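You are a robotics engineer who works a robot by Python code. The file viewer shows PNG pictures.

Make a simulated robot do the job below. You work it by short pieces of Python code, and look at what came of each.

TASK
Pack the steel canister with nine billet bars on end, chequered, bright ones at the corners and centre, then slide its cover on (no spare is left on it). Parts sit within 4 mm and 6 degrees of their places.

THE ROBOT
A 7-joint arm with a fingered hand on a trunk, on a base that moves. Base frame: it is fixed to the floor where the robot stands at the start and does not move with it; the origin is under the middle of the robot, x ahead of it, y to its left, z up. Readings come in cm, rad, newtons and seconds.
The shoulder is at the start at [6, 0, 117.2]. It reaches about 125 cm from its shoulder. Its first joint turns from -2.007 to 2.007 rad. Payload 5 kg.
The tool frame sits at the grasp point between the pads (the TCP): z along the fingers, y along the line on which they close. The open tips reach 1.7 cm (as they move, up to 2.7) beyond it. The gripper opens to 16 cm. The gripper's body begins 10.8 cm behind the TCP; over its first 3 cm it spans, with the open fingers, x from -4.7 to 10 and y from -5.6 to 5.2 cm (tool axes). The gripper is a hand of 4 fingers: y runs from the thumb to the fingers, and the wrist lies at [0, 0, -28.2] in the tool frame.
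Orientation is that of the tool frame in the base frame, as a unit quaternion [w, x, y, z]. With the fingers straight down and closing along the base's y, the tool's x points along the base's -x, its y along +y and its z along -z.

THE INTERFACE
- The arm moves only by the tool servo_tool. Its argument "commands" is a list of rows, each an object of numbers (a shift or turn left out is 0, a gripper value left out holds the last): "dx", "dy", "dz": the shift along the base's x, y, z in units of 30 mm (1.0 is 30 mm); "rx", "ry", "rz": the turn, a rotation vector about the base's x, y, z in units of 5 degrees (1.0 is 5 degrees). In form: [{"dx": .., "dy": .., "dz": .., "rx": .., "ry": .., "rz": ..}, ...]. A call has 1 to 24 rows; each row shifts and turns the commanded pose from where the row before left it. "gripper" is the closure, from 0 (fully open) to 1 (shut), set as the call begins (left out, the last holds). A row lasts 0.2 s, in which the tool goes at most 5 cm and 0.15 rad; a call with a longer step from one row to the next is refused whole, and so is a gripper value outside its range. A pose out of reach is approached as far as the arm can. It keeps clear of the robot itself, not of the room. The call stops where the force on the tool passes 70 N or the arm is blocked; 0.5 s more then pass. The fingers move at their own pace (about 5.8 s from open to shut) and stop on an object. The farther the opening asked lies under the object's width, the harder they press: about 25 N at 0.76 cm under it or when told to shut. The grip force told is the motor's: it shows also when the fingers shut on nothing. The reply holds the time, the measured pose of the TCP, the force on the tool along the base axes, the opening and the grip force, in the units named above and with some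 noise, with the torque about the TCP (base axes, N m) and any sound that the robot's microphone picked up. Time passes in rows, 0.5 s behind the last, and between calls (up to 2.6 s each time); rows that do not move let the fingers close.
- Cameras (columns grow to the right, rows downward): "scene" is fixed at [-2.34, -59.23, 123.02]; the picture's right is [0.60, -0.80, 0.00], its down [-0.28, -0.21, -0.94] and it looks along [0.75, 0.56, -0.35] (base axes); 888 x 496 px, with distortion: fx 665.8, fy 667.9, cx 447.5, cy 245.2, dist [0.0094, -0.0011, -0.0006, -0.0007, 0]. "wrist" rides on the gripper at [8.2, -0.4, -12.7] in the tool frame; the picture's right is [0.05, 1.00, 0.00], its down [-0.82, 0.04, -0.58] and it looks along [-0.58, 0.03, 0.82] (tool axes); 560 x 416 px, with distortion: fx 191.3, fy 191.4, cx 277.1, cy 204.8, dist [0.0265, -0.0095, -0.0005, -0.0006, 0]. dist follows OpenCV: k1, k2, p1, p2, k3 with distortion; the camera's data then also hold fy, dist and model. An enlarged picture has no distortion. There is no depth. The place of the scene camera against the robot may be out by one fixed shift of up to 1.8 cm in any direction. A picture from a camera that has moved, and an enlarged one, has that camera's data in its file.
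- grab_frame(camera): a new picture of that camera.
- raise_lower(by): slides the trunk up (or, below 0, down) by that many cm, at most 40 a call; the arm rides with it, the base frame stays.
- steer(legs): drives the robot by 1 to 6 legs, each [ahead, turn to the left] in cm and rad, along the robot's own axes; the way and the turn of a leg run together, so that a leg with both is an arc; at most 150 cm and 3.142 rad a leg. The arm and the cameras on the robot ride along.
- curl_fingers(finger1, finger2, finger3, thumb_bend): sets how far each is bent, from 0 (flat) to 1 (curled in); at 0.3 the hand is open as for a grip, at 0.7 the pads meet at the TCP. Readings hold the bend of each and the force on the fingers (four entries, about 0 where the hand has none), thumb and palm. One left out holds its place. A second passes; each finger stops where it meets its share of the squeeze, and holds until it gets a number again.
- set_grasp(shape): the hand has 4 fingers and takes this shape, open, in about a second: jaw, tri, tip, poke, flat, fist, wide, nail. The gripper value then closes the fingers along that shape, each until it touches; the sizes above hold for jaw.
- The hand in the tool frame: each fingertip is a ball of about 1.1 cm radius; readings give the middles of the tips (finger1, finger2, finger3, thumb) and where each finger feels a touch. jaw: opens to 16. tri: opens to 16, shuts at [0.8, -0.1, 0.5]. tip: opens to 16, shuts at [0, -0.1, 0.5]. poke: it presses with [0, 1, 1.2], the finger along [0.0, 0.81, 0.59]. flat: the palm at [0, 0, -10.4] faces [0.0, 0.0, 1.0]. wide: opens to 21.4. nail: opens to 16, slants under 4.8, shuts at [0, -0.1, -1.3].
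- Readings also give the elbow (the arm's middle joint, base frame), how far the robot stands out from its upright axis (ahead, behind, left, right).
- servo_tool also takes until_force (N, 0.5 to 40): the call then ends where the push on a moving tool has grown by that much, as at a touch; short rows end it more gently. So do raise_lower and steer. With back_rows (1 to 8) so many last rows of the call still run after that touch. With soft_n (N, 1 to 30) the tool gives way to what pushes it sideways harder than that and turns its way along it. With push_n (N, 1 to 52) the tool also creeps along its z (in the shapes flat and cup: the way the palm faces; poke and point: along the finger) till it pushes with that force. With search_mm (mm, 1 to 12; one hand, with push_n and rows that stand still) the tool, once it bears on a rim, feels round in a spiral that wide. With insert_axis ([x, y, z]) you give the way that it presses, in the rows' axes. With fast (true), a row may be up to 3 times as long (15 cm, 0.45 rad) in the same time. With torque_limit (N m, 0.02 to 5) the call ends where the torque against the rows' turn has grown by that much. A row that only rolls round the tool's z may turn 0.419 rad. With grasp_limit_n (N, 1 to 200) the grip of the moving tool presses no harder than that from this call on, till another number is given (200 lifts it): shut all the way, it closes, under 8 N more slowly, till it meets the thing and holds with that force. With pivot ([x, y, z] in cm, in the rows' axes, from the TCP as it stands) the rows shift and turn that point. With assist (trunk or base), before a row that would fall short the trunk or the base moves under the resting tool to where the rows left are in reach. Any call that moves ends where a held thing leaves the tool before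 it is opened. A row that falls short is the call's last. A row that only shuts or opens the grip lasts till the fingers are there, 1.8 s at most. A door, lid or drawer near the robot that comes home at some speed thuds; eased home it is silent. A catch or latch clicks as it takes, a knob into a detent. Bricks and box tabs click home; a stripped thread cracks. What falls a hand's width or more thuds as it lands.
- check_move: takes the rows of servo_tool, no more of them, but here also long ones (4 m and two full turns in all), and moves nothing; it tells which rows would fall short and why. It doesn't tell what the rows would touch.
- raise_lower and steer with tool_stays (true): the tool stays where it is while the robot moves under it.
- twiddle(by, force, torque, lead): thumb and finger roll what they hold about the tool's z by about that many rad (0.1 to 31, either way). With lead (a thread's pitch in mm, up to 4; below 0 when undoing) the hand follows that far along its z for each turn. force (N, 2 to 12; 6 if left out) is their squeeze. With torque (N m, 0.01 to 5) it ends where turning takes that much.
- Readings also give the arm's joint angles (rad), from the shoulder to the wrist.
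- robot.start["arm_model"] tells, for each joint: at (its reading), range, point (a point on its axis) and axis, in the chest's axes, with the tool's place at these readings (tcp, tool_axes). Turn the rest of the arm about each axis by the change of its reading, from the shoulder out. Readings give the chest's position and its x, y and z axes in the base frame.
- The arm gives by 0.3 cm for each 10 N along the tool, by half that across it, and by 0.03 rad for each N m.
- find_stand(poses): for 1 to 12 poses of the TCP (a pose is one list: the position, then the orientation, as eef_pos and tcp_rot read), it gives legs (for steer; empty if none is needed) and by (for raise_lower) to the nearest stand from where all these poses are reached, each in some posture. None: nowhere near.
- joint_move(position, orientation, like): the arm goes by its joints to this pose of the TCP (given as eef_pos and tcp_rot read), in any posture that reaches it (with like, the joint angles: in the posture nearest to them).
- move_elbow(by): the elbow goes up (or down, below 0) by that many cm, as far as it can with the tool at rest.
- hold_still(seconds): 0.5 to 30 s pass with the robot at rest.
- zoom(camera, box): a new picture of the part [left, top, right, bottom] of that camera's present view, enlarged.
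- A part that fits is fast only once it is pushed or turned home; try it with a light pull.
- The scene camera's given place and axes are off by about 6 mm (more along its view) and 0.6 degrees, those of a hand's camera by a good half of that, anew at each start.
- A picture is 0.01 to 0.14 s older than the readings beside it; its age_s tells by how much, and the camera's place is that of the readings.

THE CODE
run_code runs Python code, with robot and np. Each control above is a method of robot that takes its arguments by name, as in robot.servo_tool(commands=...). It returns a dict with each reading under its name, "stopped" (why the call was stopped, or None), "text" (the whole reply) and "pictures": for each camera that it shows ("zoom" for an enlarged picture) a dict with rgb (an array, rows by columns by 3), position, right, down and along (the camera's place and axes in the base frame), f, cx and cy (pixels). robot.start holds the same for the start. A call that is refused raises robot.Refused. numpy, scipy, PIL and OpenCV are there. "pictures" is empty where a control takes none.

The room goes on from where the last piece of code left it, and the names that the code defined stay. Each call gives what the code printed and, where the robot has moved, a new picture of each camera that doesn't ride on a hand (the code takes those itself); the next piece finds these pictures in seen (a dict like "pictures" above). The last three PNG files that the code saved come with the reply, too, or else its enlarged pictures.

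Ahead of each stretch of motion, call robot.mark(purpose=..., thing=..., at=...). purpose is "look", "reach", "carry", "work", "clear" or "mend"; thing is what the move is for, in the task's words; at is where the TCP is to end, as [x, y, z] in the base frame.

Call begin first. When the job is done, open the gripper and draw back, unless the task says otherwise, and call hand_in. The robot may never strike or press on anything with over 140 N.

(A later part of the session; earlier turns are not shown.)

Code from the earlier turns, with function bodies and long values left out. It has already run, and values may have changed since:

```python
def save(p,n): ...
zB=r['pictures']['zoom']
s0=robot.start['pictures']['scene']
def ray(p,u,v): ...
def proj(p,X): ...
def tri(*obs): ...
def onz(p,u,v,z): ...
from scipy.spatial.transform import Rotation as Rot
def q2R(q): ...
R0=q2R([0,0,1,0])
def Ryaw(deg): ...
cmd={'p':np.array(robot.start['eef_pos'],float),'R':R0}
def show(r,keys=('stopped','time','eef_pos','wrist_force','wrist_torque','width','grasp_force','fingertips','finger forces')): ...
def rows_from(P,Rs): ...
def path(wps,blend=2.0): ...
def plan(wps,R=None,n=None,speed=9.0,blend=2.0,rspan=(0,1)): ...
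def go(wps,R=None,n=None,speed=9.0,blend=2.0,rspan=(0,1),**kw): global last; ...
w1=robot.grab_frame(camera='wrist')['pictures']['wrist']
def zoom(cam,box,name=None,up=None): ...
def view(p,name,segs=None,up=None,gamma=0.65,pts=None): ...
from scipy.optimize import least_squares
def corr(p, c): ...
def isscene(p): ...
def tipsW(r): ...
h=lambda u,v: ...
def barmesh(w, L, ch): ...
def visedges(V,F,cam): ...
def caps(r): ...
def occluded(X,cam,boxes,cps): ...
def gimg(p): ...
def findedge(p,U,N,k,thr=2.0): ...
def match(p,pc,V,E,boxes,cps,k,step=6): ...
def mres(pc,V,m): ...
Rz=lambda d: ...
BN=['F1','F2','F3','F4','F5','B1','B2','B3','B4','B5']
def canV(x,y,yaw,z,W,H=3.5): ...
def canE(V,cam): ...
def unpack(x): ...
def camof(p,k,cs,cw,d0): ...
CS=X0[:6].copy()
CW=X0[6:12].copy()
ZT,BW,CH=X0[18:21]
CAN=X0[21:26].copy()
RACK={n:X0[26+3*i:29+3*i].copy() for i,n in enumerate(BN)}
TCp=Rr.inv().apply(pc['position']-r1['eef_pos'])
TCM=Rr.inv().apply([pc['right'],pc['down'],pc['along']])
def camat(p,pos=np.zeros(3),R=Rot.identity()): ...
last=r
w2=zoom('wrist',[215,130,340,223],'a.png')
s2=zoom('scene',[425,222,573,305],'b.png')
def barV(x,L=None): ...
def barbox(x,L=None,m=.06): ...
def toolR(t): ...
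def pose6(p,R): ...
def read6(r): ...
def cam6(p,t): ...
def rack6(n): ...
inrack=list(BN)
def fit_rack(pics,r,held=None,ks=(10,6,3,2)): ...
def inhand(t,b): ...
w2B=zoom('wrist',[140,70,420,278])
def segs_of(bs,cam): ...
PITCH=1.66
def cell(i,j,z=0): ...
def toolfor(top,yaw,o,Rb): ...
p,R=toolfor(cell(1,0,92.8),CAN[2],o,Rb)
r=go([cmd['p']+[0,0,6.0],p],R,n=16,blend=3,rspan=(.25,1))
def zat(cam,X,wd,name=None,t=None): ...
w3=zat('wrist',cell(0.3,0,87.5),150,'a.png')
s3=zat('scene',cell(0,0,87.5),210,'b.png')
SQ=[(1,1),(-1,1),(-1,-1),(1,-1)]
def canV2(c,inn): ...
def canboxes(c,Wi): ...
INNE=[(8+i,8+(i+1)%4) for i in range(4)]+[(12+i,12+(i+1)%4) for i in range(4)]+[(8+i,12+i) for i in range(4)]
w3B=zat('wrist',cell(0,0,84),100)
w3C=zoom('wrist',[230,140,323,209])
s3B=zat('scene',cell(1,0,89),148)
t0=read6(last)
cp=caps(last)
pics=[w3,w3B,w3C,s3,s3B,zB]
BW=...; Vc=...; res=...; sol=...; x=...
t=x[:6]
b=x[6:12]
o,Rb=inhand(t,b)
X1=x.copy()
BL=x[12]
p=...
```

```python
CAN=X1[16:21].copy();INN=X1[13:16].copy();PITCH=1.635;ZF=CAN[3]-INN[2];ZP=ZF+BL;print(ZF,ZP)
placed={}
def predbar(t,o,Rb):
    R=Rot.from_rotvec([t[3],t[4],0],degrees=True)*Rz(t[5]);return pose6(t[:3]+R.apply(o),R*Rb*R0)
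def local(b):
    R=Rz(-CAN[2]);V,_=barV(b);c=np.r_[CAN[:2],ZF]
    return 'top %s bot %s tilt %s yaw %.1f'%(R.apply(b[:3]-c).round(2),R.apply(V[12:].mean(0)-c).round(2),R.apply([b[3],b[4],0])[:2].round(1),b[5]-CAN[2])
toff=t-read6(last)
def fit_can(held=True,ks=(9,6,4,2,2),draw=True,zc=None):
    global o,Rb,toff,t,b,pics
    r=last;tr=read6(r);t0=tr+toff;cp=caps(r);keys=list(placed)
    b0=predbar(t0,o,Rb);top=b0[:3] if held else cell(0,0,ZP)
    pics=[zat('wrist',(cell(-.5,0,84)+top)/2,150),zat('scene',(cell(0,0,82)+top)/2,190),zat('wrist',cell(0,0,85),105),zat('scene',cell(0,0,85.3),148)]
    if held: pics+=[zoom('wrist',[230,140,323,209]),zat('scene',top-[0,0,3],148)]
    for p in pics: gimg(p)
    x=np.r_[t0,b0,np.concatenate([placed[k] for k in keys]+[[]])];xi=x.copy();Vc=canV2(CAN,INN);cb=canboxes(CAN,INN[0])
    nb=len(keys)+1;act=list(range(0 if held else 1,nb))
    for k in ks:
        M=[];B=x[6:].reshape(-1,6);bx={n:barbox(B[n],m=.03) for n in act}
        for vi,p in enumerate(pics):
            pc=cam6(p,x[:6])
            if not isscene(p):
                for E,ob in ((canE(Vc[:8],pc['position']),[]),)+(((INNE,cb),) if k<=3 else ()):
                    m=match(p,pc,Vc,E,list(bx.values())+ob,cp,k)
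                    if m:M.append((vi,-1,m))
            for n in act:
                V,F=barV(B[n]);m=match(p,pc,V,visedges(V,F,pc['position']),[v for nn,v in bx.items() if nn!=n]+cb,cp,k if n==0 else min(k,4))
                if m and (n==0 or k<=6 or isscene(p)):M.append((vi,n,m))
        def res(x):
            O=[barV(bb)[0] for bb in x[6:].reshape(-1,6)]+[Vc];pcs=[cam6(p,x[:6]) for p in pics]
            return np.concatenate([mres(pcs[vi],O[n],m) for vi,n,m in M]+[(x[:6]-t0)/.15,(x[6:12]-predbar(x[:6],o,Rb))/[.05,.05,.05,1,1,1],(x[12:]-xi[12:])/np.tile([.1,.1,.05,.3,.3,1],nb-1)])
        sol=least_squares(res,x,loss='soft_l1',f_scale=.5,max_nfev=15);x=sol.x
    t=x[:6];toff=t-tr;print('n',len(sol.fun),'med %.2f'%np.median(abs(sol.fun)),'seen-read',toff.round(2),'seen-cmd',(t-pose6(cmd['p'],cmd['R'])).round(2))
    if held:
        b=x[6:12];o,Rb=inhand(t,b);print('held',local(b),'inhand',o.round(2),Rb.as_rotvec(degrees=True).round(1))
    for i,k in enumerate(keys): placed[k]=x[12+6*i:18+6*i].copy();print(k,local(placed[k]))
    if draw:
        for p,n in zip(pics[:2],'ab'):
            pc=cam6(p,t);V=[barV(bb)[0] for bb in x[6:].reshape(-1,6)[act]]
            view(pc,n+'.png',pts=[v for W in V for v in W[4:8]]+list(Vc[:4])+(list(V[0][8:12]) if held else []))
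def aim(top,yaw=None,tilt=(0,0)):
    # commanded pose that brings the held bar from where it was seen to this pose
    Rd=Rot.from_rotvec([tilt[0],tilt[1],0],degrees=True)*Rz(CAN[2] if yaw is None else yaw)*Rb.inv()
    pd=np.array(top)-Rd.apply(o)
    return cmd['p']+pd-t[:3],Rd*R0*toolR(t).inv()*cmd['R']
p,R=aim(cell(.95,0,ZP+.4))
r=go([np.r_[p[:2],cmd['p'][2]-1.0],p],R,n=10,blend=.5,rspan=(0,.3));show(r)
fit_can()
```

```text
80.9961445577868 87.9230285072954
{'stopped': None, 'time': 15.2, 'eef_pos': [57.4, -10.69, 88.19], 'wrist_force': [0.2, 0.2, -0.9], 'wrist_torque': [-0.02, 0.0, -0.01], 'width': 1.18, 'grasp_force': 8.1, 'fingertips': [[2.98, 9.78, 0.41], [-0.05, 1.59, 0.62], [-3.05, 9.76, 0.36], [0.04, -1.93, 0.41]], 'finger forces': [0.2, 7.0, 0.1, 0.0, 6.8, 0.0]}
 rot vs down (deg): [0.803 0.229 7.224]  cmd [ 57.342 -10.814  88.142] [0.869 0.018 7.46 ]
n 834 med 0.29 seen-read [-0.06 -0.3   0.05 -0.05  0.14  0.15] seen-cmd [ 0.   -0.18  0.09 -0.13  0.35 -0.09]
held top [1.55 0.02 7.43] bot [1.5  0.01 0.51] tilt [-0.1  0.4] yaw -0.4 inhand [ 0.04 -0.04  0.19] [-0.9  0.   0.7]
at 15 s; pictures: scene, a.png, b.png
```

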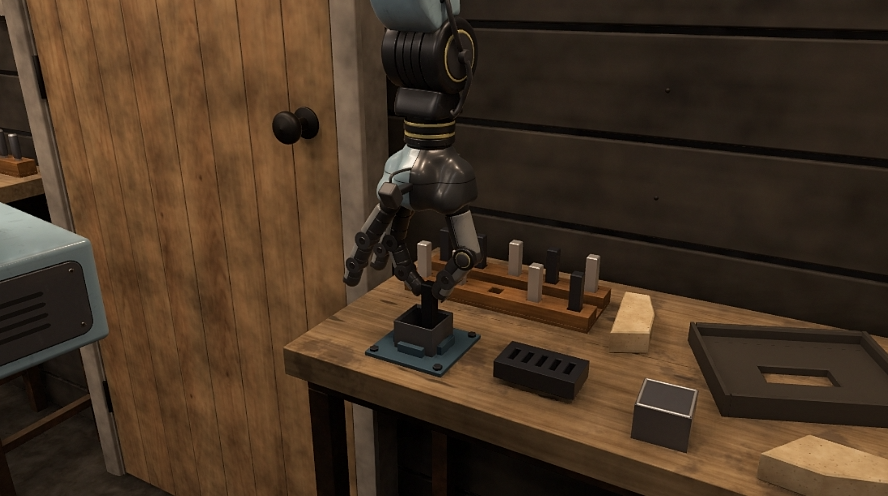

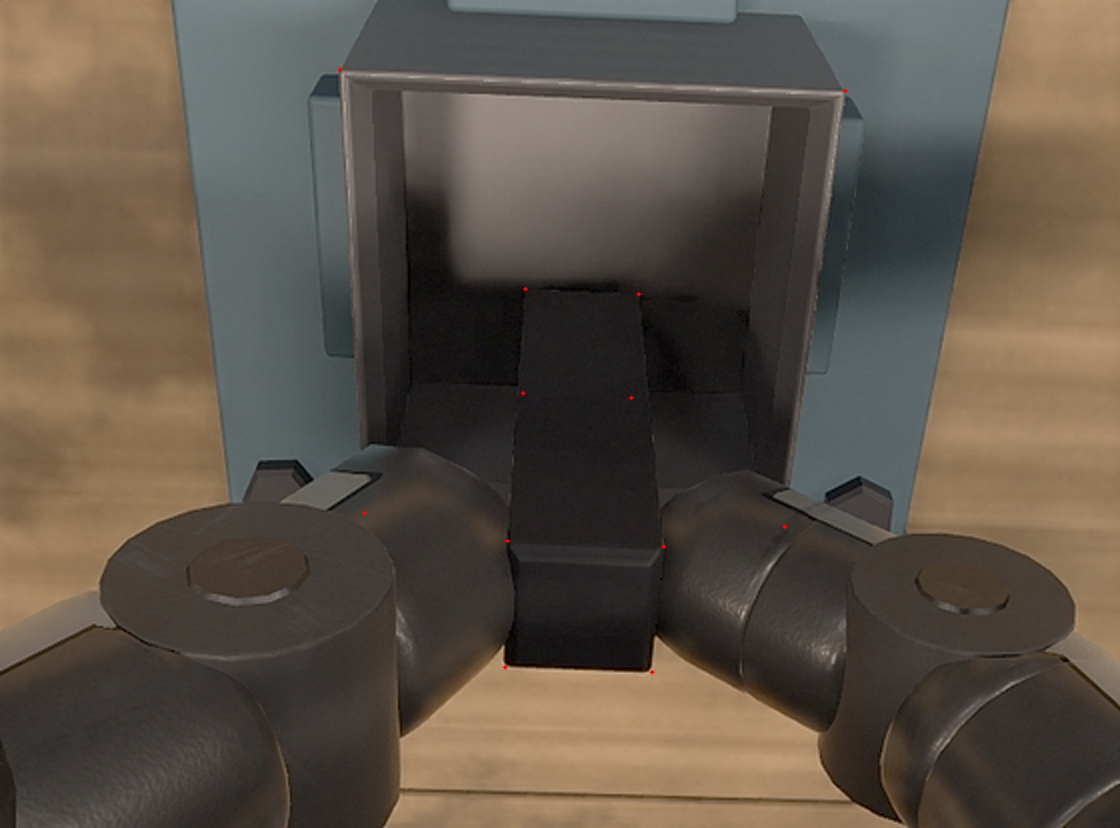

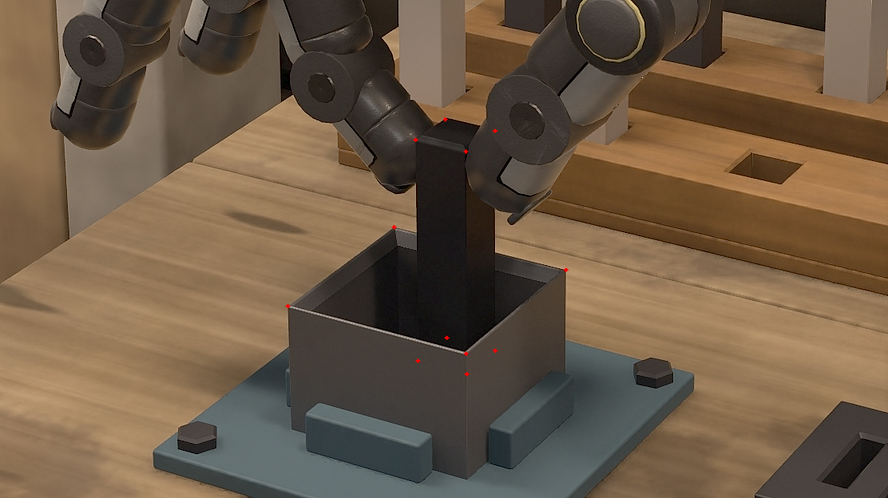

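```python
p,R=aim(cell(1.01,0,ZP-.04))
r=go([np.r_[p[:2],cmd['p'][2]-.25],p],R,n=5,blend=.1,rspan=(0,.5));show(r)
fit_can(draw=False)
```

```text
{'stopped': None, 'time': 16.5, 'eef_pos': [57.51, -10.67, 87.84], 'wrist_force': [-1.4, -0.5, 2.1], 'wrist_torque': [0.03, 0.03, 0.03], 'width': 1.22, 'grasp_force': 8.4, 'fingertips': [[2.98, 9.78, 0.41], [0.01, 1.6, 0.64], [-3.05, 9.76, 0.36], [-0.04, -1.94, 0.22]], 'finger forces': [0.1, 7.4, 0.0, 0.0, 7.7, 0.1]}
 rot vs down (deg): [ 0.917 -0.229  7.796]  cmd [ 57.451 -10.822  87.597] [ 1.013 -0.319  7.86 ]
n 804 med 0.30 seen-read [ 0.01 -0.36 -0.09  0.1   0.16  0.09] seen-cmd [ 0.07 -0.21  0.15 -0.    0.25  0.03]
held top [ 1.71 -0.04  6.99] bot [ 1.62 -0.04  0.06] tilt [0.  0.8] yaw 0.1 inhand [ 0.04 -0.03  0.23] [-1.   1.   0.6]
at 17 s; pictures: scene, 049_zoom.png, 050_zoom.png, 051_zoom.png
```

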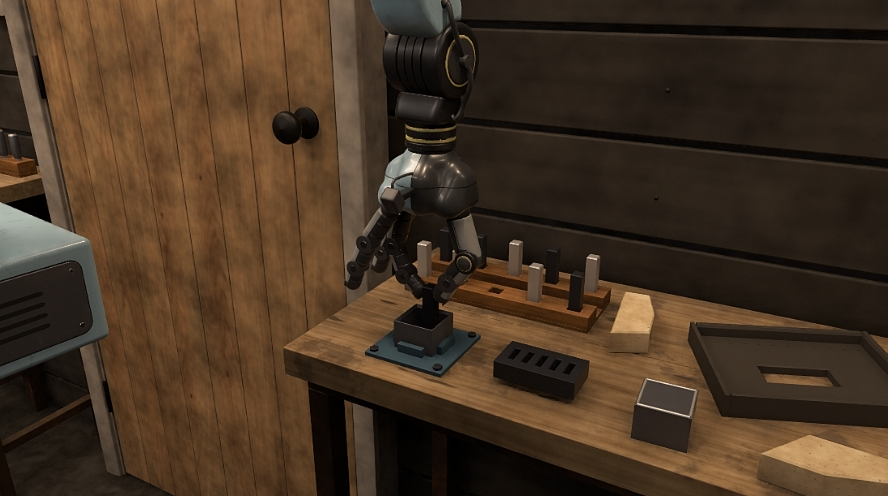

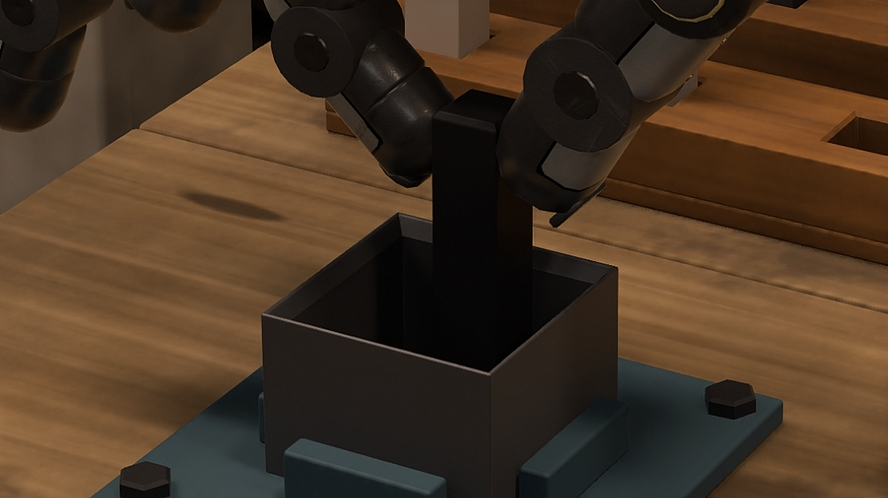

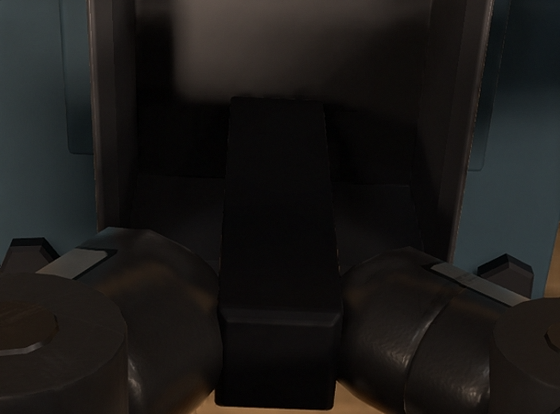

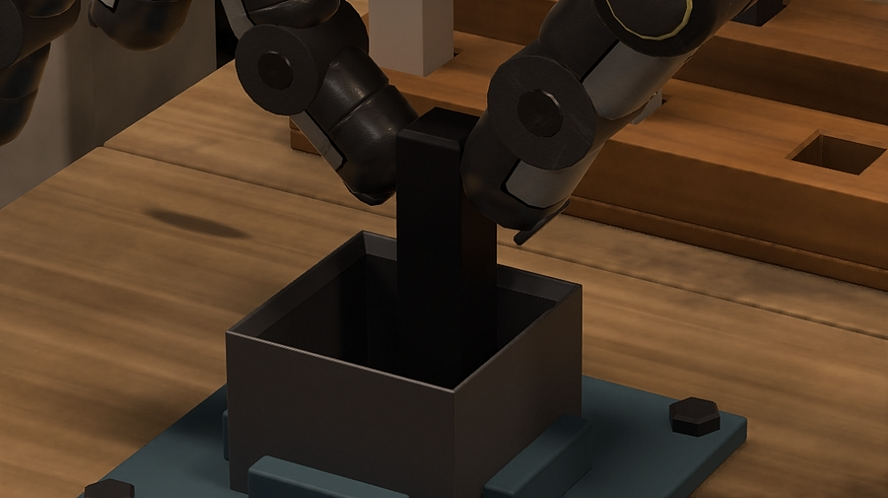

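```python
ZF+=.04;ZP+=.04
OPEN=0.825
roff=np.array([0.,-.08,.07,-.15,0,0])   # seen minus commanded at the rack
def grasp_top(n,dz=0.2): return np.r_[RACK[n][:2],ZT-dz]+Rz(8.4).apply([-.03,.04,0])
def release(key,thing,op=OPEN):
    global last
    robot.mark(purpose='clear',thing=thing,at=list(map(float,cmd['p']+[0,0,3])))
    last=robot.servo_tool(commands=[{}],gripper=op);show(last)
    V,_=barV(b);placed[key]=np.r_[V[12:].mean(0)[:2],ZP,0,0,b[5]]
def reach(n,thing,zc=92.3):
    global tr_,roff
    g=grasp_top(n)-roff[:3]
    robot.mark(purpose='reach',thing=thing,at=list(map(float,g)))
    r=go([np.r_[cmd['p'][:2],zc],np.r_[g[:2],zc],g+[0,0,1.3]],toolR(np.r_[0,0,0,-roff[3:5],8.4]),speed=9,blend=2,rspan=(.2,.8),gripper=OPEN);show(r)
    look_rack(n)
def look_rack(n):
    global tr_,roff
    ps=[zoom('wrist',[215,130,340,223]),zoom('wrist',[140,70,420,278])]
    tr_,_=fit_rack(ps,last,None,ks=(12,7,4,2));roff=tr_-pose6(cmd['p'],cmd['R']);print('seen-cmd',roff,'to go',grasp_top(n)-tr_[:3])
    pc=cam6(ps[1],tr_);view(pc,'c.png',segs=segs_of([rack6(k) for k in inrack if abs(RACK[k][1]-RACK[n][1])<14],pc['position']))
release((1,0),'dark billet bar')
fit_can(held=False,ks=(4,2,2))
if last['width']>2.5: reach('F2','bright billet bar')
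```

```text
{'stopped': None, 'time': 18.3, 'eef_pos': [57.44, -10.85, 87.78], 'wrist_force': [-0.6, -0.2, 0.1], 'wrist_torque': [0.0, -0.01, 0.02], 'width': 2.61, 'grasp_force': 0.0, 'fingertips': [[3.0, 12.45, -1.35], [-0.08, 2.46, 0.66], [-2.95, 12.32, -1.31], [-0.03, -2.61, 0.38]], 'finger forces': [0.0, 0.1, 0.0, 0.0, 0.0, 0.0]}
 rot vs down (deg): [ 0.917 -0.229  7.796]  cmd [ 57.451 -10.822  87.597] [ 1.013 -0.319  7.86 ]
n 336 med 0.34 seen-read [-0.05 -0.45  0.09  0.33  0.01  0.11] seen-cmd [-0.06 -0.48  0.27  0.23  0.1   0.04]
(1, 0) top [ 1.67 -0.01  6.93] bot [ 1.6  -0.04  0.  ] tilt [-0.3  0.6] yaw 0.4
{'stopped': None, 'time': 21.5, 'eef_pos': [70.7, -5.91, 88.84], 'wrist_force': [0.1, -0.6, -0.4], 'wrist_torque': [0.0, -0.01, 0.05], 'width': 2.61, 'grasp_force': 0.1, 'fingertips': [[3.0, 12.45, -1.51], [-0.08, 2.46, 0.66], [-2.96, 12.5, -1.53], [-0.03, -2.61, 0.38]], 'finger forces': [0.1, 0.1, 0.0, 0.1, 0.1, 0.1]}
 rot vs down (deg): [0.344 0.    8.261]  cmd [70.657 -5.948 88.632] [ 0.15  -0.011  8.4  ]
n 250 med 0.31 read [70.7   -5.91  88.84   0.343  0.025  8.261] 
 seen [70.523 -6.061 88.864  0.314 -0.002  8.369] diff [-0.177 -0.151  0.024 -0.029 -0.027  0.107]
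seen-cmd [-0.133 -0.113  0.232  0.164 -0.002 -0.031] to go [ 0.133  0.033 -1.462]
at 22 s; pictures: scene, a.png, b.png, c.png
```

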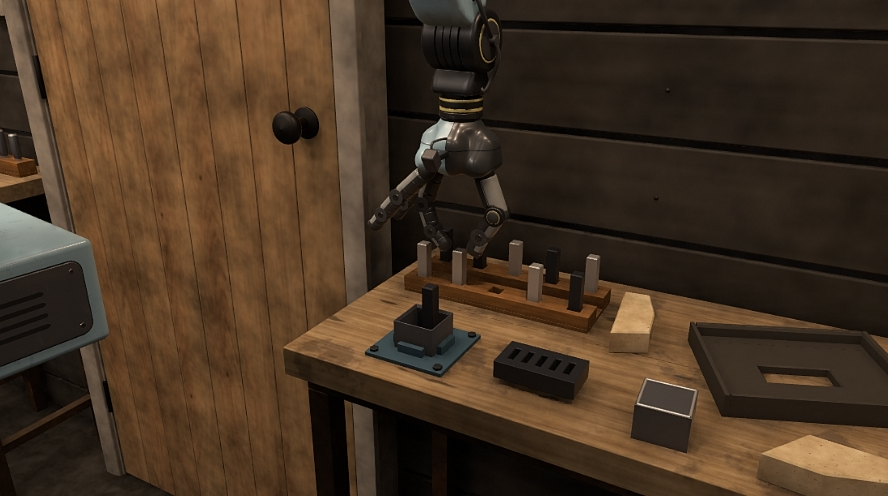

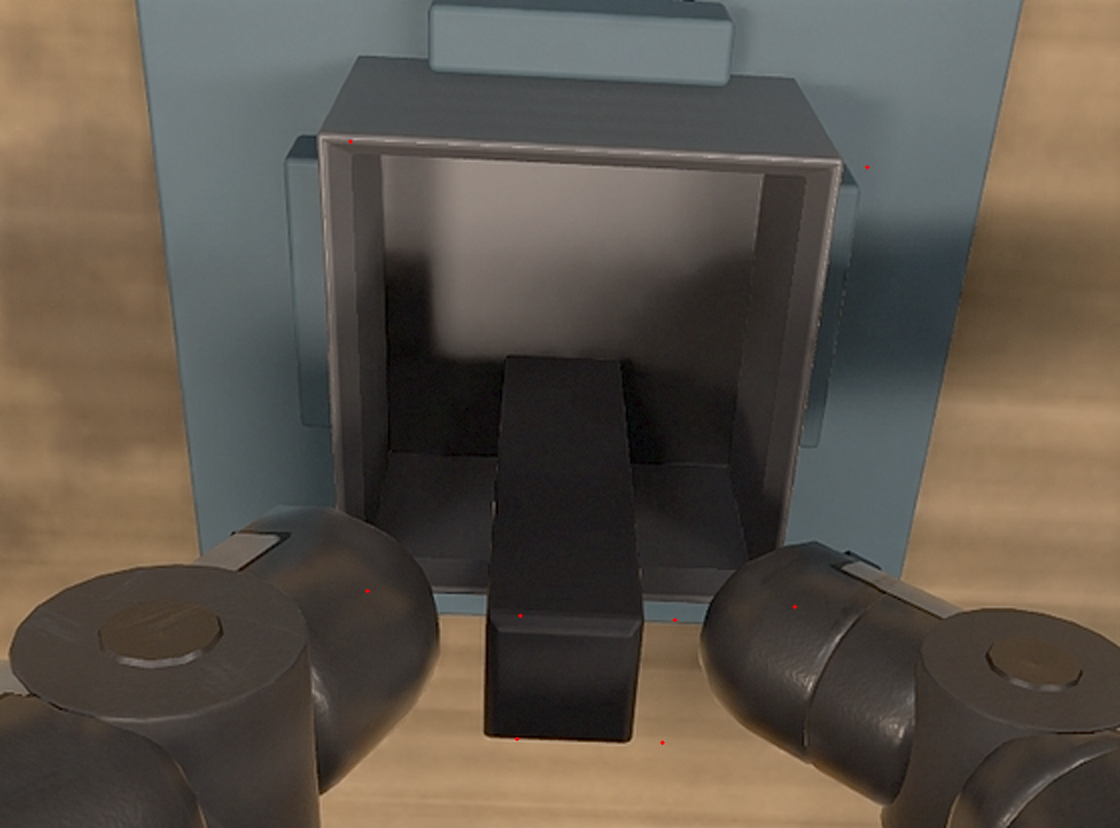

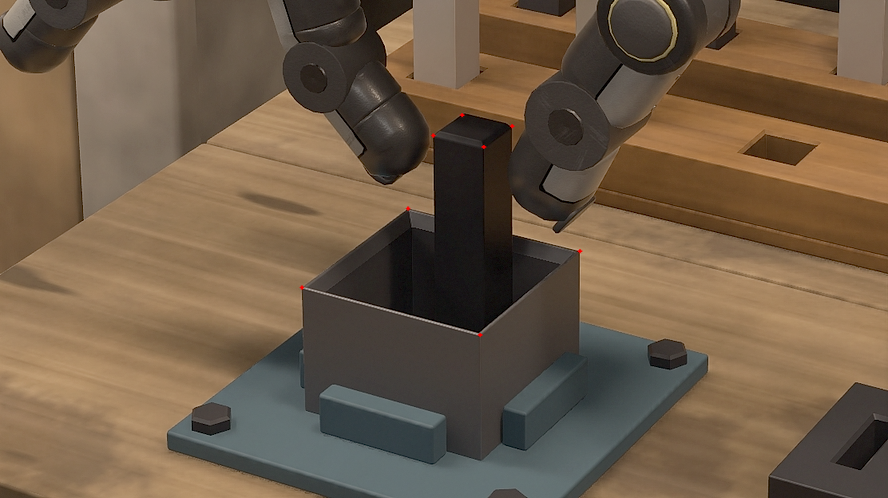

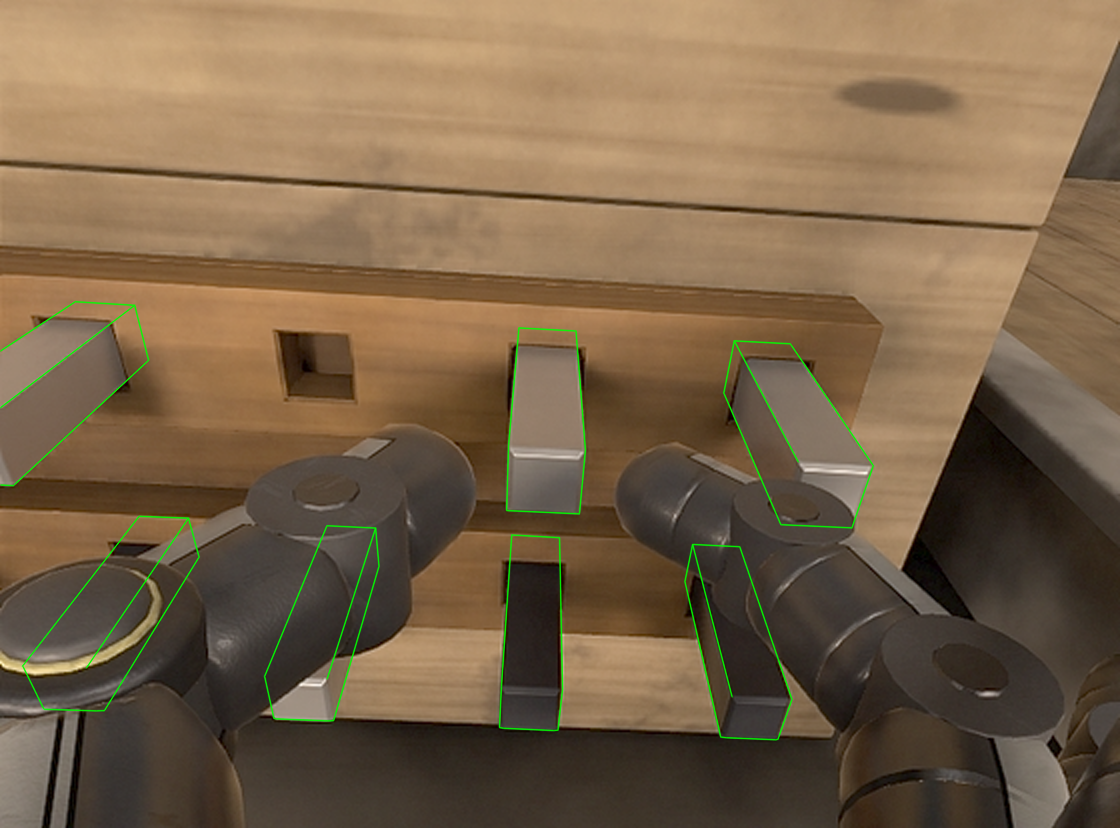

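```python
def t_from_cam(p):
    pc=corr(p,CW);M=np.array([pc['right'],pc['down'],pc['along']])
    R=Rot.align_vectors(M,TCM)[0];return pose6(pc['position']-R.apply(TCp),R)
print('grasp1',t_from_cam(w2),'\nhover',t_from_cam(w3),X1[:6],'\nreleased',t_from_cam(pics[0]),'\nnow',t_from_cam(zoom('wrist',[215,130,340,223])),tr_)
def coarse(p,t0,objs,cp,rng=22):
    pc=cam6(p,t0);g=gimg(p);gy,gx=np.gradient(g.mean(2));U=[];N=[];D=[]
    for V,E,bx in objs:
        for i,j in E:
            a,c=proj(pc,V[[i,j]]);l=np.linalg.norm(c-a)
            if l<12: continue
            X=np.linspace(V[i],V[j],int(l/5));X=X[~occluded(X,pc['position'],bx,cp)]
            if len(X): U+=list(proj(pc,X));N+=[[-(c-a)[1]/l,(c-a)[0]/l]]*len(X);D+=list((X-pc['position'])@pc['along'])
    U=np.array(U);N=np.array(N);best=(-1,0,0);H,W=gx.shape
    for du in range(-rng,rng+1):
        for dv in range(-rng,rng+1):
            u=np.clip(np.round(U[:,0]+du).astype(int),0,W-1);v=np.clip(np.round(U[:,1]+dv).astype(int),0,H-1)
            s=np.minimum(abs(gx[v,u]*N[:,0]+gy[v,u]*N[:,1]),8).sum()
            if s>best[0]: best=(s,du,dv)
    Uc=U.mean(0);z=85.;d=onz(pc,*Uc,z)-onz(pc,Uc[0]+best[1],Uc[1]+best[2],z)
    return t0+np.r_[d,0,0,0]
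coff=np.array([0.03,-.2,.1,-.1,.2,0])
def fit_can(held=True,ks=(6,4,2,2),draw=True):
    global o,Rb,coff,t,b,pics
    r=last;tc=pose6(cmd['p'],cmd['R']);t0=tc+coff;keys=list(placed)
    top=predbar(t0,o,Rb)[:3] if held else cell(0,0,ZP)
    pics=[zat('wrist',(cell(-.5,0,84)+top)/2,160),zat('scene',(cell(0,0,82)+top)/2,190),zat('wrist',cell(0,0,85),105),zat('scene',cell(0,0,85.3),148)]
    if held: pics+=[zoom('wrist',[230,140,323,209]),zat('scene',top-[0,0,3],148)]
    for p in pics: gimg(p)
    Vc=canV2(CAN,INN);cb=canboxes(CAN,INN[0])
    def cps(t):
        q=toolR(t).as_quat();return caps(dict(r,eef_pos=t[:3],tcp_rot=[q[3],q[0],q[1],q[2]]))
    cam=cam6(pics[0],t0)['position'];bx={k:barbox(placed[k]) for k in keys}
    if held: bx['h']=barbox(predbar(t0,o,Rb))
    objs=[(Vc,canE(Vc[:8],cam),list(bx.values())),(Vc,INNE,list(bx.values())+cb)]+[(barV(placed[k])[0],visedges(*barV(placed[k]),cam),[v for kk,v in bx.items() if kk!=k]+cb) for k in keys]
    t0=coarse(pics[0],t0,objs,cps(t0));cp=cps(t0);b0=predbar(t0,o,Rb)
    x=np.r_[t0,b0,np.concatenate([placed[k] for k in keys]+[[]])];xi=x.copy()
    for i in range(len(keys)): xi[14+6*i:17+6*i]=[ZP,0,0]
    nb=len(keys)+1;act=list(range(0 if held else 1,nb))
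    for k in ks:
        M=[];B=x[6:].reshape(-1,6);bx={n:barbox(B[n],m=.02) for n in act}
        for vi,p in enumerate(pics):
            pc=cam6(p,x[:6])
            if not isscene(p):
                for E,ob in ((canE(Vc[:8],pc['position']),[]),)+(((INNE,cb),) if k<=3 else ()):
                    m=match(p,pc,Vc,E,list(bx.values())+ob,cp,min(k,3))
                    if m:M.append((vi,-1,m))
            for n in act:
                V,F=barV(B[n]);m=match(p,pc,V,visedges(V,F,pc['position']),[v for nn,v in bx.items() if nn!=n]+cb,cp,k if n==0 else min(k,3))
                if m:M.append((vi,n,m))
        def res(x):
            O=[barV(bb)[0] for bb in x[6:].reshape(-1,6)]+[Vc];pcs=[cam6(p,x[:6]) for p in pics]
            return np.concatenate([mres(pcs[vi],O[n],m) for vi,n,m in M]+[(x[:6]-t0)/.15,(x[6:12]-predbar(x[:6],o,Rb))/[.05,.05,.05,1,1,1],(x[12:]-xi[12:])/np.tile([.1,.1,.02,.1,.1,1],nb-1)])
        sol=least_squares(res,x,loss='soft_l1',f_scale=.5,max_nfev=10);x=sol.x
    t=x[:6];coff=t-tc;print('n',len(sol.fun),'med %.2f'%np.median(abs(sol.fun)),'seen-cam',(t-t_from_cam(pics[0])).round(2),'seen-cmd',coff.round(2))
    if held:
        b=x[6:12];o,Rb=inhand(t,b);print('held',local(b),'inhand',o.round(2),Rb.as_rotvec(degrees=True).round(1))
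    for i,k in enumerate(keys): placed[k]=x[12+6*i:18+6*i].copy();print(k,local(placed[k]))
    if draw:
        for p,n in zip(pics[:2],'ab'):
            pc=cam6(p,t);V=[barV(bb)[0] for bb in x[6:].reshape(-1,6)[act]]
            view(pc,n+'.png',pts=[v for W in V for v in W[4:8]]+list(Vc[:4])+(list(V[0][8:12]) if held else []),up=1.5 if n=='a' else 1)
def grip(n):
    global last
    d=grasp_top(n)-tr_[:3]
    go([cmd['p']+d],n=4)
    last=robot.servo_tool(commands=[{}],gripper=1.0,grasp_limit_n=8);show(last)
    ps=[zoom('wrist',[215,130,340,223]),zoom('wrist',[140,70,420,278]),zat('scene',rack6(n)[:3]-[0,0,2],148)]
    tt,bb=fit_rack(ps,last,n);oo,RR=inhand(tt,bb);print('seen-cmd',(tt-pose6(cmd['p'],cmd['R'])).round(2),'bar moved',(bb-rack6(n)).round(2),'inhand',oo.round(2),RR.as_rotvec(degrees=True).round(1))
    view(ps[0],'c.png',up=1)
    return 1.0<last['width']<1.45 and abs(oo[0])<.3,oo
def carry(n,key,thing,ztop,off=(0,0),zc=96.6):
    global o,Rb
    Rb=Rot.from_rotvec([-.7,0,.5],degrees=True);o=np.array([oo[0],-.04,oo[2]])
    p,R=toolfor(cell(key[0]+off[0]/PITCH,key[1]+off[1]/PITCH,ztop),CAN[2],o,Rb);p=p-[.03,-.2,.08];R=Rot.from_rotvec([.1,-.2,0],degrees=True)*R
    robot.mark(purpose='carry',thing=thing,at=list(map(float,cell(*key,ZP))))
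    wps=[np.r_[cmd['p'][:2],92.0],np.r_[p[:2]+(cmd['p'][:2]-p[:2])*.45,zc],np.r_[p[:2],zc],p]
    r=go(wps,R,speed=8,blend=2,rspan=(.25,.9));show(r);inrack.remove(n)
ok,oo=grip('F2');print(ok)
```

```text
grasp1 [ 71.375 -12.033  87.407  -0.119   0.082   8.245] 
hover [ 57.113 -11.154  92.818  -2.168  -0.649   8.684] [ 57.406 -11.143  92.626  -2.114  -0.465   8.763] 
released [ 57.343 -10.755  87.823   1.059  -0.216   7.805] 
now [70.426 -5.987 88.89   0.324  0.013  8.375] [70.523 -6.061 88.864  0.314 -0.002  8.369]
{'stopped': None, 'time': 24.3, 'eef_pos': [70.72, -5.99, 87.2], 'wrist_force': [-0.4, 0.2, -0.1], 'wrist_torque': [0.01, 0.03, 0.0], 'width': 1.04, 'grasp_force': 8.1, 'fingertips': [[2.97, 11.12, -0.51], [0.01, 1.69, 0.59], [-3.0, 11.03, -0.43], [0.0, -1.76, 0.43]], 'finger forces': [0.0, 7.8, 0.0, 0.0, 7.6, 0.1]}
 rot vs down (deg): [0.344 0.115 8.261]  cmd [70.79  -5.914 87.17 ] [ 0.15  -0.011  8.4  ]
n 231 med 0.15 read [70.72  -5.99  87.2    0.335  0.139  8.261] 
 seen [70.611 -5.996 87.259  0.116  0.104  8.361] diff [-0.109 -0.006  0.059 -0.219 -0.035  0.1  ]
seen-cmd [-0.18 -0.08  0.09 -0.03  0.1  -0.04] bar moved [ 0.03  0.19 -0.01 -1.63  0.2  -0.23] inhand [0.13 0.11 0.33] [-1.7  0.3  0.1]
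True
at 24 s; pictures: scene, c.png
```

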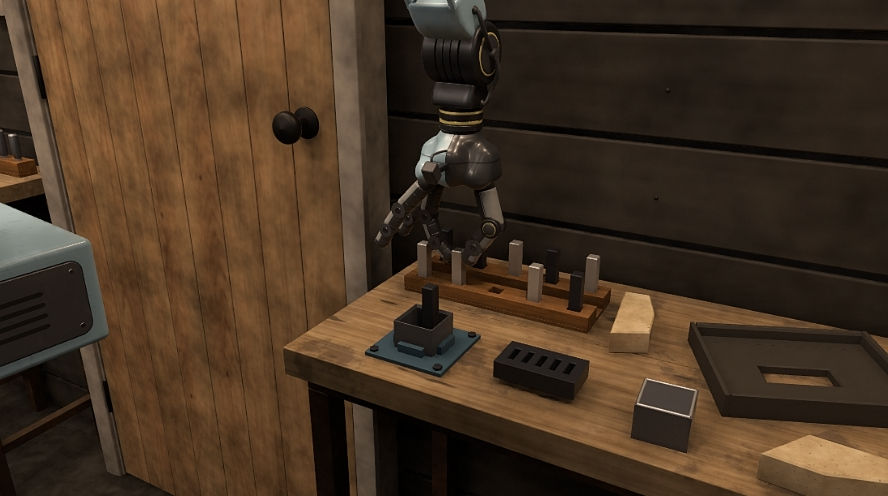

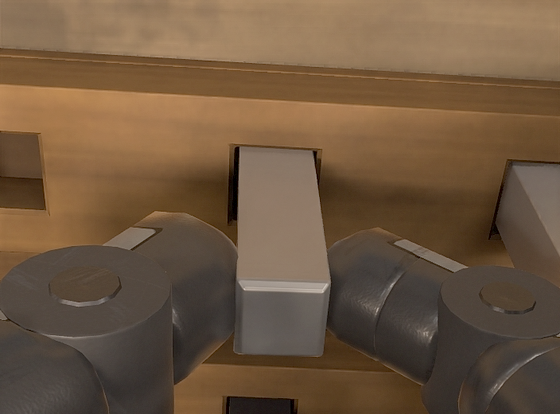

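```python
carry('F2',(0,0),'bright billet bar',ZP+1.3,off=(-.7,0),zc=96.4)
fit_can()
```

```text
{'stopped': None, 'time': 28.7, 'eef_pos': [54.89, -11.18, 88.94], 'wrist_force': [-0.3, 0.1, -1.4], 'wrist_torque': [0.03, -0.02, 0.01], 'width': 1.05, 'grasp_force': 7.9, 'fingertips': [[3.04, 9.66, 0.4], [0.01, 1.69, 0.59], [-2.99, 9.71, 0.39], [0.0, -1.76, 0.43]], 'finger forces': [0.0, 7.5, 0.0, 0.0, 7.5, 0.0]}
 rot vs down (deg): [0.802 0.    7.796]  cmd [ 55.01  -11.156  88.849] [ 0.785 -0.155  7.926]
n 731 med 0.33 seen-cam [ 0.18 -0.12 -0.08 -0.24 -0.32 -0.09] seen-cmd [-0.1  -0.23 -0.02 -0.18 -0.25 -0.06]
held top [-0.95  0.08  8.28] bot [-0.92 -0.07  1.36] tilt [-1.2 -0.3] yaw -0.1 inhand [0.01 0.05 0.48] [-1.8  0.1  0.4]
(1, 0) top [ 1.64 -0.01  6.92] bot [ 1.64 -0.02 -0.01] tilt [-0. -0.] yaw -0.1
at 29 s; pictures: scene, a.png, b.png
```

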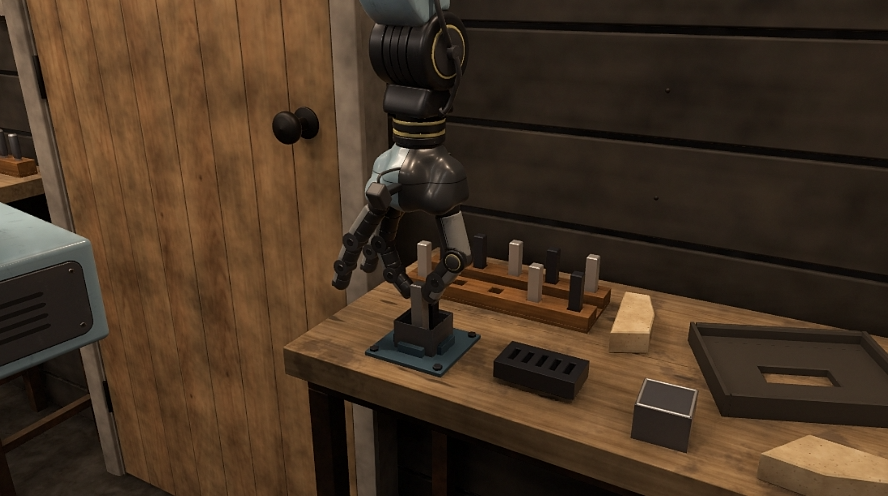

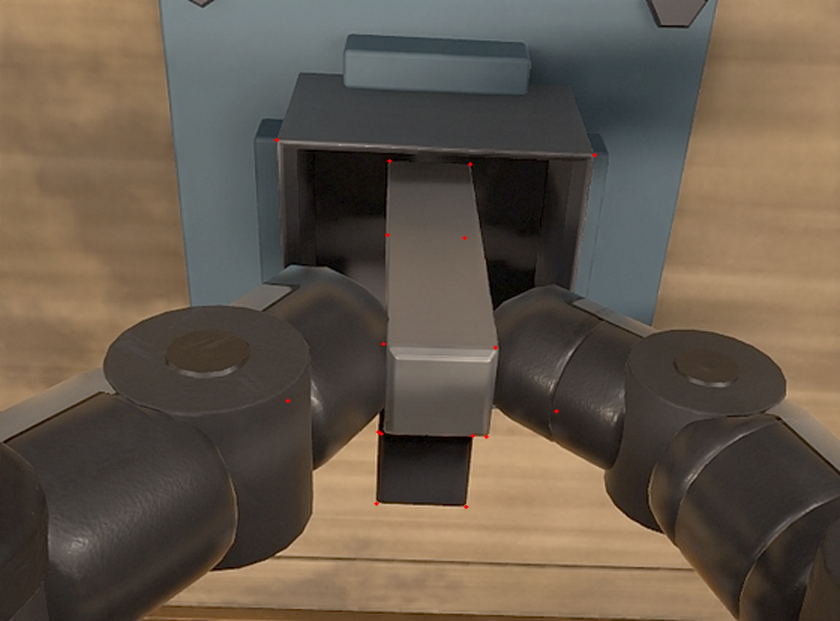

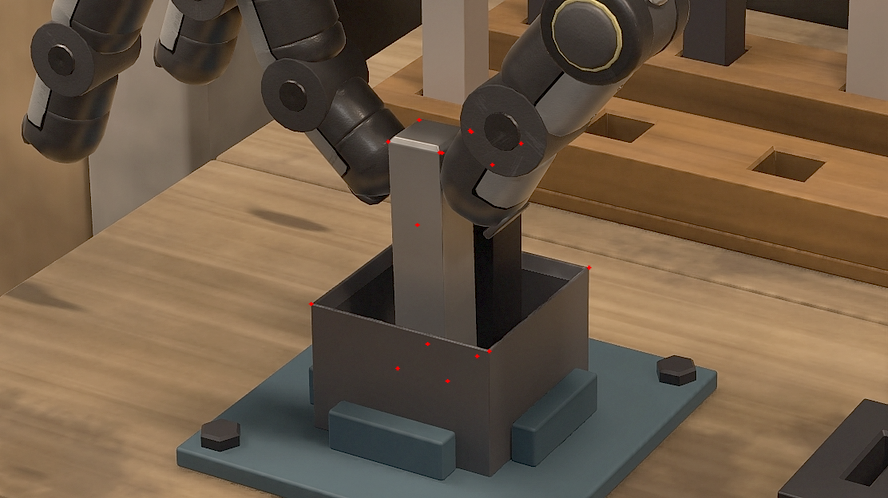

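```python
def loc(x,y,z): return np.r_[CAN[:2],ZP]+Rz(CAN[2]).apply([x,y,z])
p,R=aim(loc(-.06,0,.3))
r=go([p],R,n=5);show(r)
fit_can()
```

```text
{'stopped': None, 'time': 30.1, 'eef_pos': [55.82, -11.14, 87.68], 'wrist_force': [0.0, -0.2, -0.7], 'wrist_torque': [0.02, -0.02, 0.0], 'width': 1.05, 'grasp_force': 8.1, 'fingertips': [[3.04, 9.66, 0.4], [0.01, 1.69, 0.59], [-2.99, 9.71, 0.39], [0.0, -1.76, 0.43]], 'finger forces': [0.1, 7.6, 0.0, 0.0, 7.5, 0.1]}
 rot vs down (deg): [1.836 0.229 8.26 ]  cmd [ 55.901 -11.092  87.794] [1.985 0.258 8.041]
n 790 med 0.20 seen-cam [ 0.07 -0.04 -0.07 -0.09  0.16  0.08] seen-cmd [-0.02 -0.21 -0.02 -0.21  0.14  0.22]
held top [0.04 0.06 7.2 ] bot [ 0.01 -0.01  0.28] tilt [-0.6  0.3] yaw -0.5 inhand [0.03 0.1  0.46] [-2.4  0.  -0.3]
(1, 0) top [ 1.62 -0.02  6.94] bot [ 1.62 -0.01  0.01] tilt [ 0. -0.] yaw -2.0
at 30 s; pictures: scene, a.png, b.png
```

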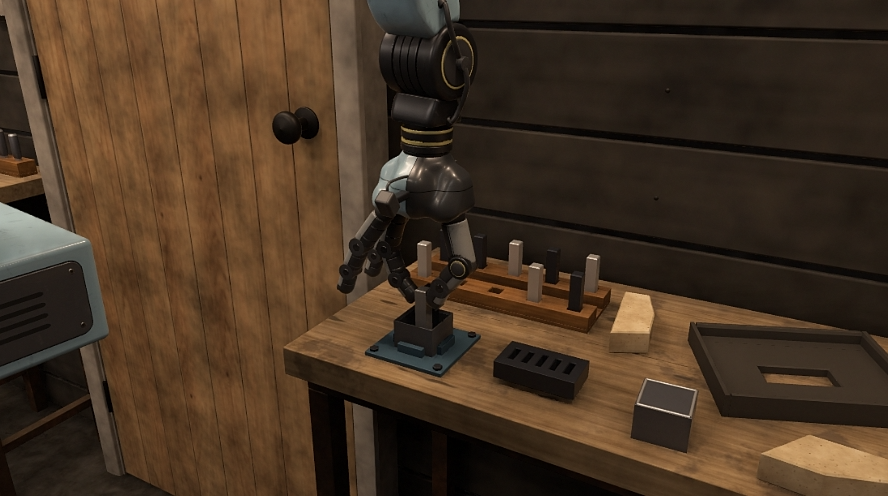

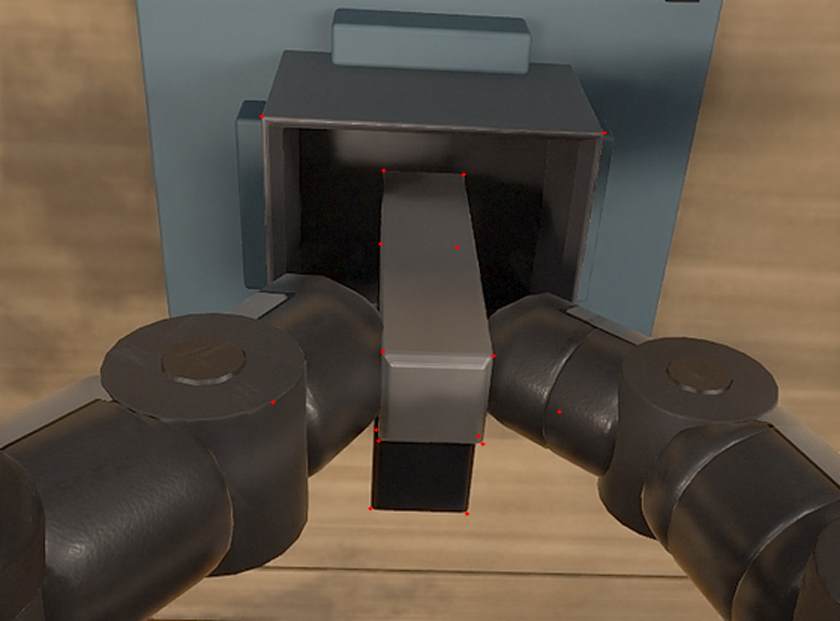

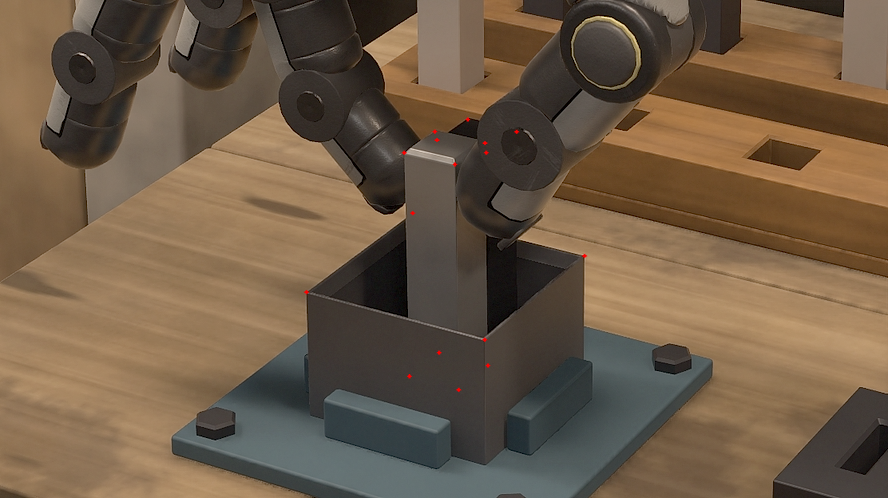

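```python
r=go([cmd['p']+[0,0,-.3]],n=3);show(r)
fit_can(draw=False)
release((0,0),'bright billet bar')
fit_can(held=False,ks=(4,2,2))
roff=np.array([-.12,-.1,.12,0,0,0])
if last['width']>2.4: reach('B2','dark billet bar',zc=92.0)
```

```text
{'stopped': None, 'time': 30.9, 'eef_pos': [55.95, -11.16, 87.54], 'wrist_force': [-0.7, 0.1, -0.5], 'wrist_torque': [0.0, 0.0, 0.01], 'width': 1.05, 'grasp_force': 7.6, 'fingertips': [[3.04, 9.66, 0.4], [0.01, 1.69, 0.59], [-2.99, 9.71, 0.39], [0.0, -1.76, 0.43]], 'finger forces': [0.1, 7.6, 0.0, 0.1, 7.6, 0.1]}
 rot vs down (deg): [1.836 0.229 8.26 ]  cmd [ 55.901 -11.092  87.494] [1.985 0.258 8.041]
n 769 med 0.22 seen-cam [ 0.25 -0.12 -0.04 -0.14  0.13  0.08] seen-cmd [ 0.   -0.21  0.08 -0.22  0.13  0.28]
held top [0.07 0.06 6.99] bot [ 0.03 -0.02  0.06] tilt [-0.7  0.3] yaw -0.4 inhand [0.04 0.11 0.44] [-2.5  0.1 -0.3]
(1, 0) top [ 1.65 -0.02  6.94] bot [1.65 0.   0.01] tilt [ 0.2 -0. ] yaw -1.6
{'stopped': None, 'time': 32.6, 'eef_pos': [55.96, -11.15, 87.58], 'wrist_force': [-1.1, -0.3, -0.5], 'wrist_torque': [-0.01, 0.01, 0.02], 'width': 2.73, 'grasp_force': 0.0, 'fingertips': [[2.97, 12.49, -1.54], [0.02, 2.42, 0.59], [-2.98, 12.49, -1.51], [0.02, -2.74, 0.46]], 'finger forces': [0.1, 0.0, 0.1, 0.1, 0.0, 0.1]}
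 rot vs down (deg): [1.836 0.229 8.26 ]  cmd [ 55.901 -11.092  87.494] [1.985 0.258 8.041]
n 669 med 0.19 seen-cam [ 0.24 -0.14 -0.09 -0.14  0.06  0.04] seen-cmd [ 0.   -0.22  0.07 -0.21  0.04  0.25]
(1, 0) top [ 1.62 -0.03  6.94] bot [ 1.62 -0.02  0.01] tilt [ 0. -0.] yaw -0.8
(0, 0) top [ 0.03 -0.01  6.95] bot [ 0.03 -0.02  0.02] tilt [-0.1 -0. ] yaw -0.7
{'stopped': None, 'time': 36.7, 'eef_pos': [77.78, -4.87, 88.75], 'wrist_force': [0.0, 0.5, 0.6], 'wrist_torque': [0.01, -0.01, 0.0], 'width': 2.73, 'grasp_force': 0.1, 'fingertips': [[2.97, 12.49, -1.54], [0.02, 2.42, 0.59], [-3.02, 12.46, -1.37], [0.02, -2.74, 0.46]], 'finger forces': [0.1, 0.0, 0.0, 0.0, 0.0, 0.0]}
 rot vs down (deg): [ 0.    -0.115  8.375]  cmd [77.686 -4.89  88.582] [ 0.  -0.   8.4]
n 252 med 0.32 read [77.78  -4.87  88.75   0.008 -0.114  8.375] 
 seen [77.58  -4.887 88.748 -0.014 -0.05   8.148] diff [-0.2   -0.017 -0.002 -0.023  0.064 -0.227]
seen-cmd [-0.106  0.003  0.166 -0.014 -0.05  -0.252] to go [-0.014 -0.103 -1.346]
at 37 s; pictures: scene, a.png, b.png, c.png
```

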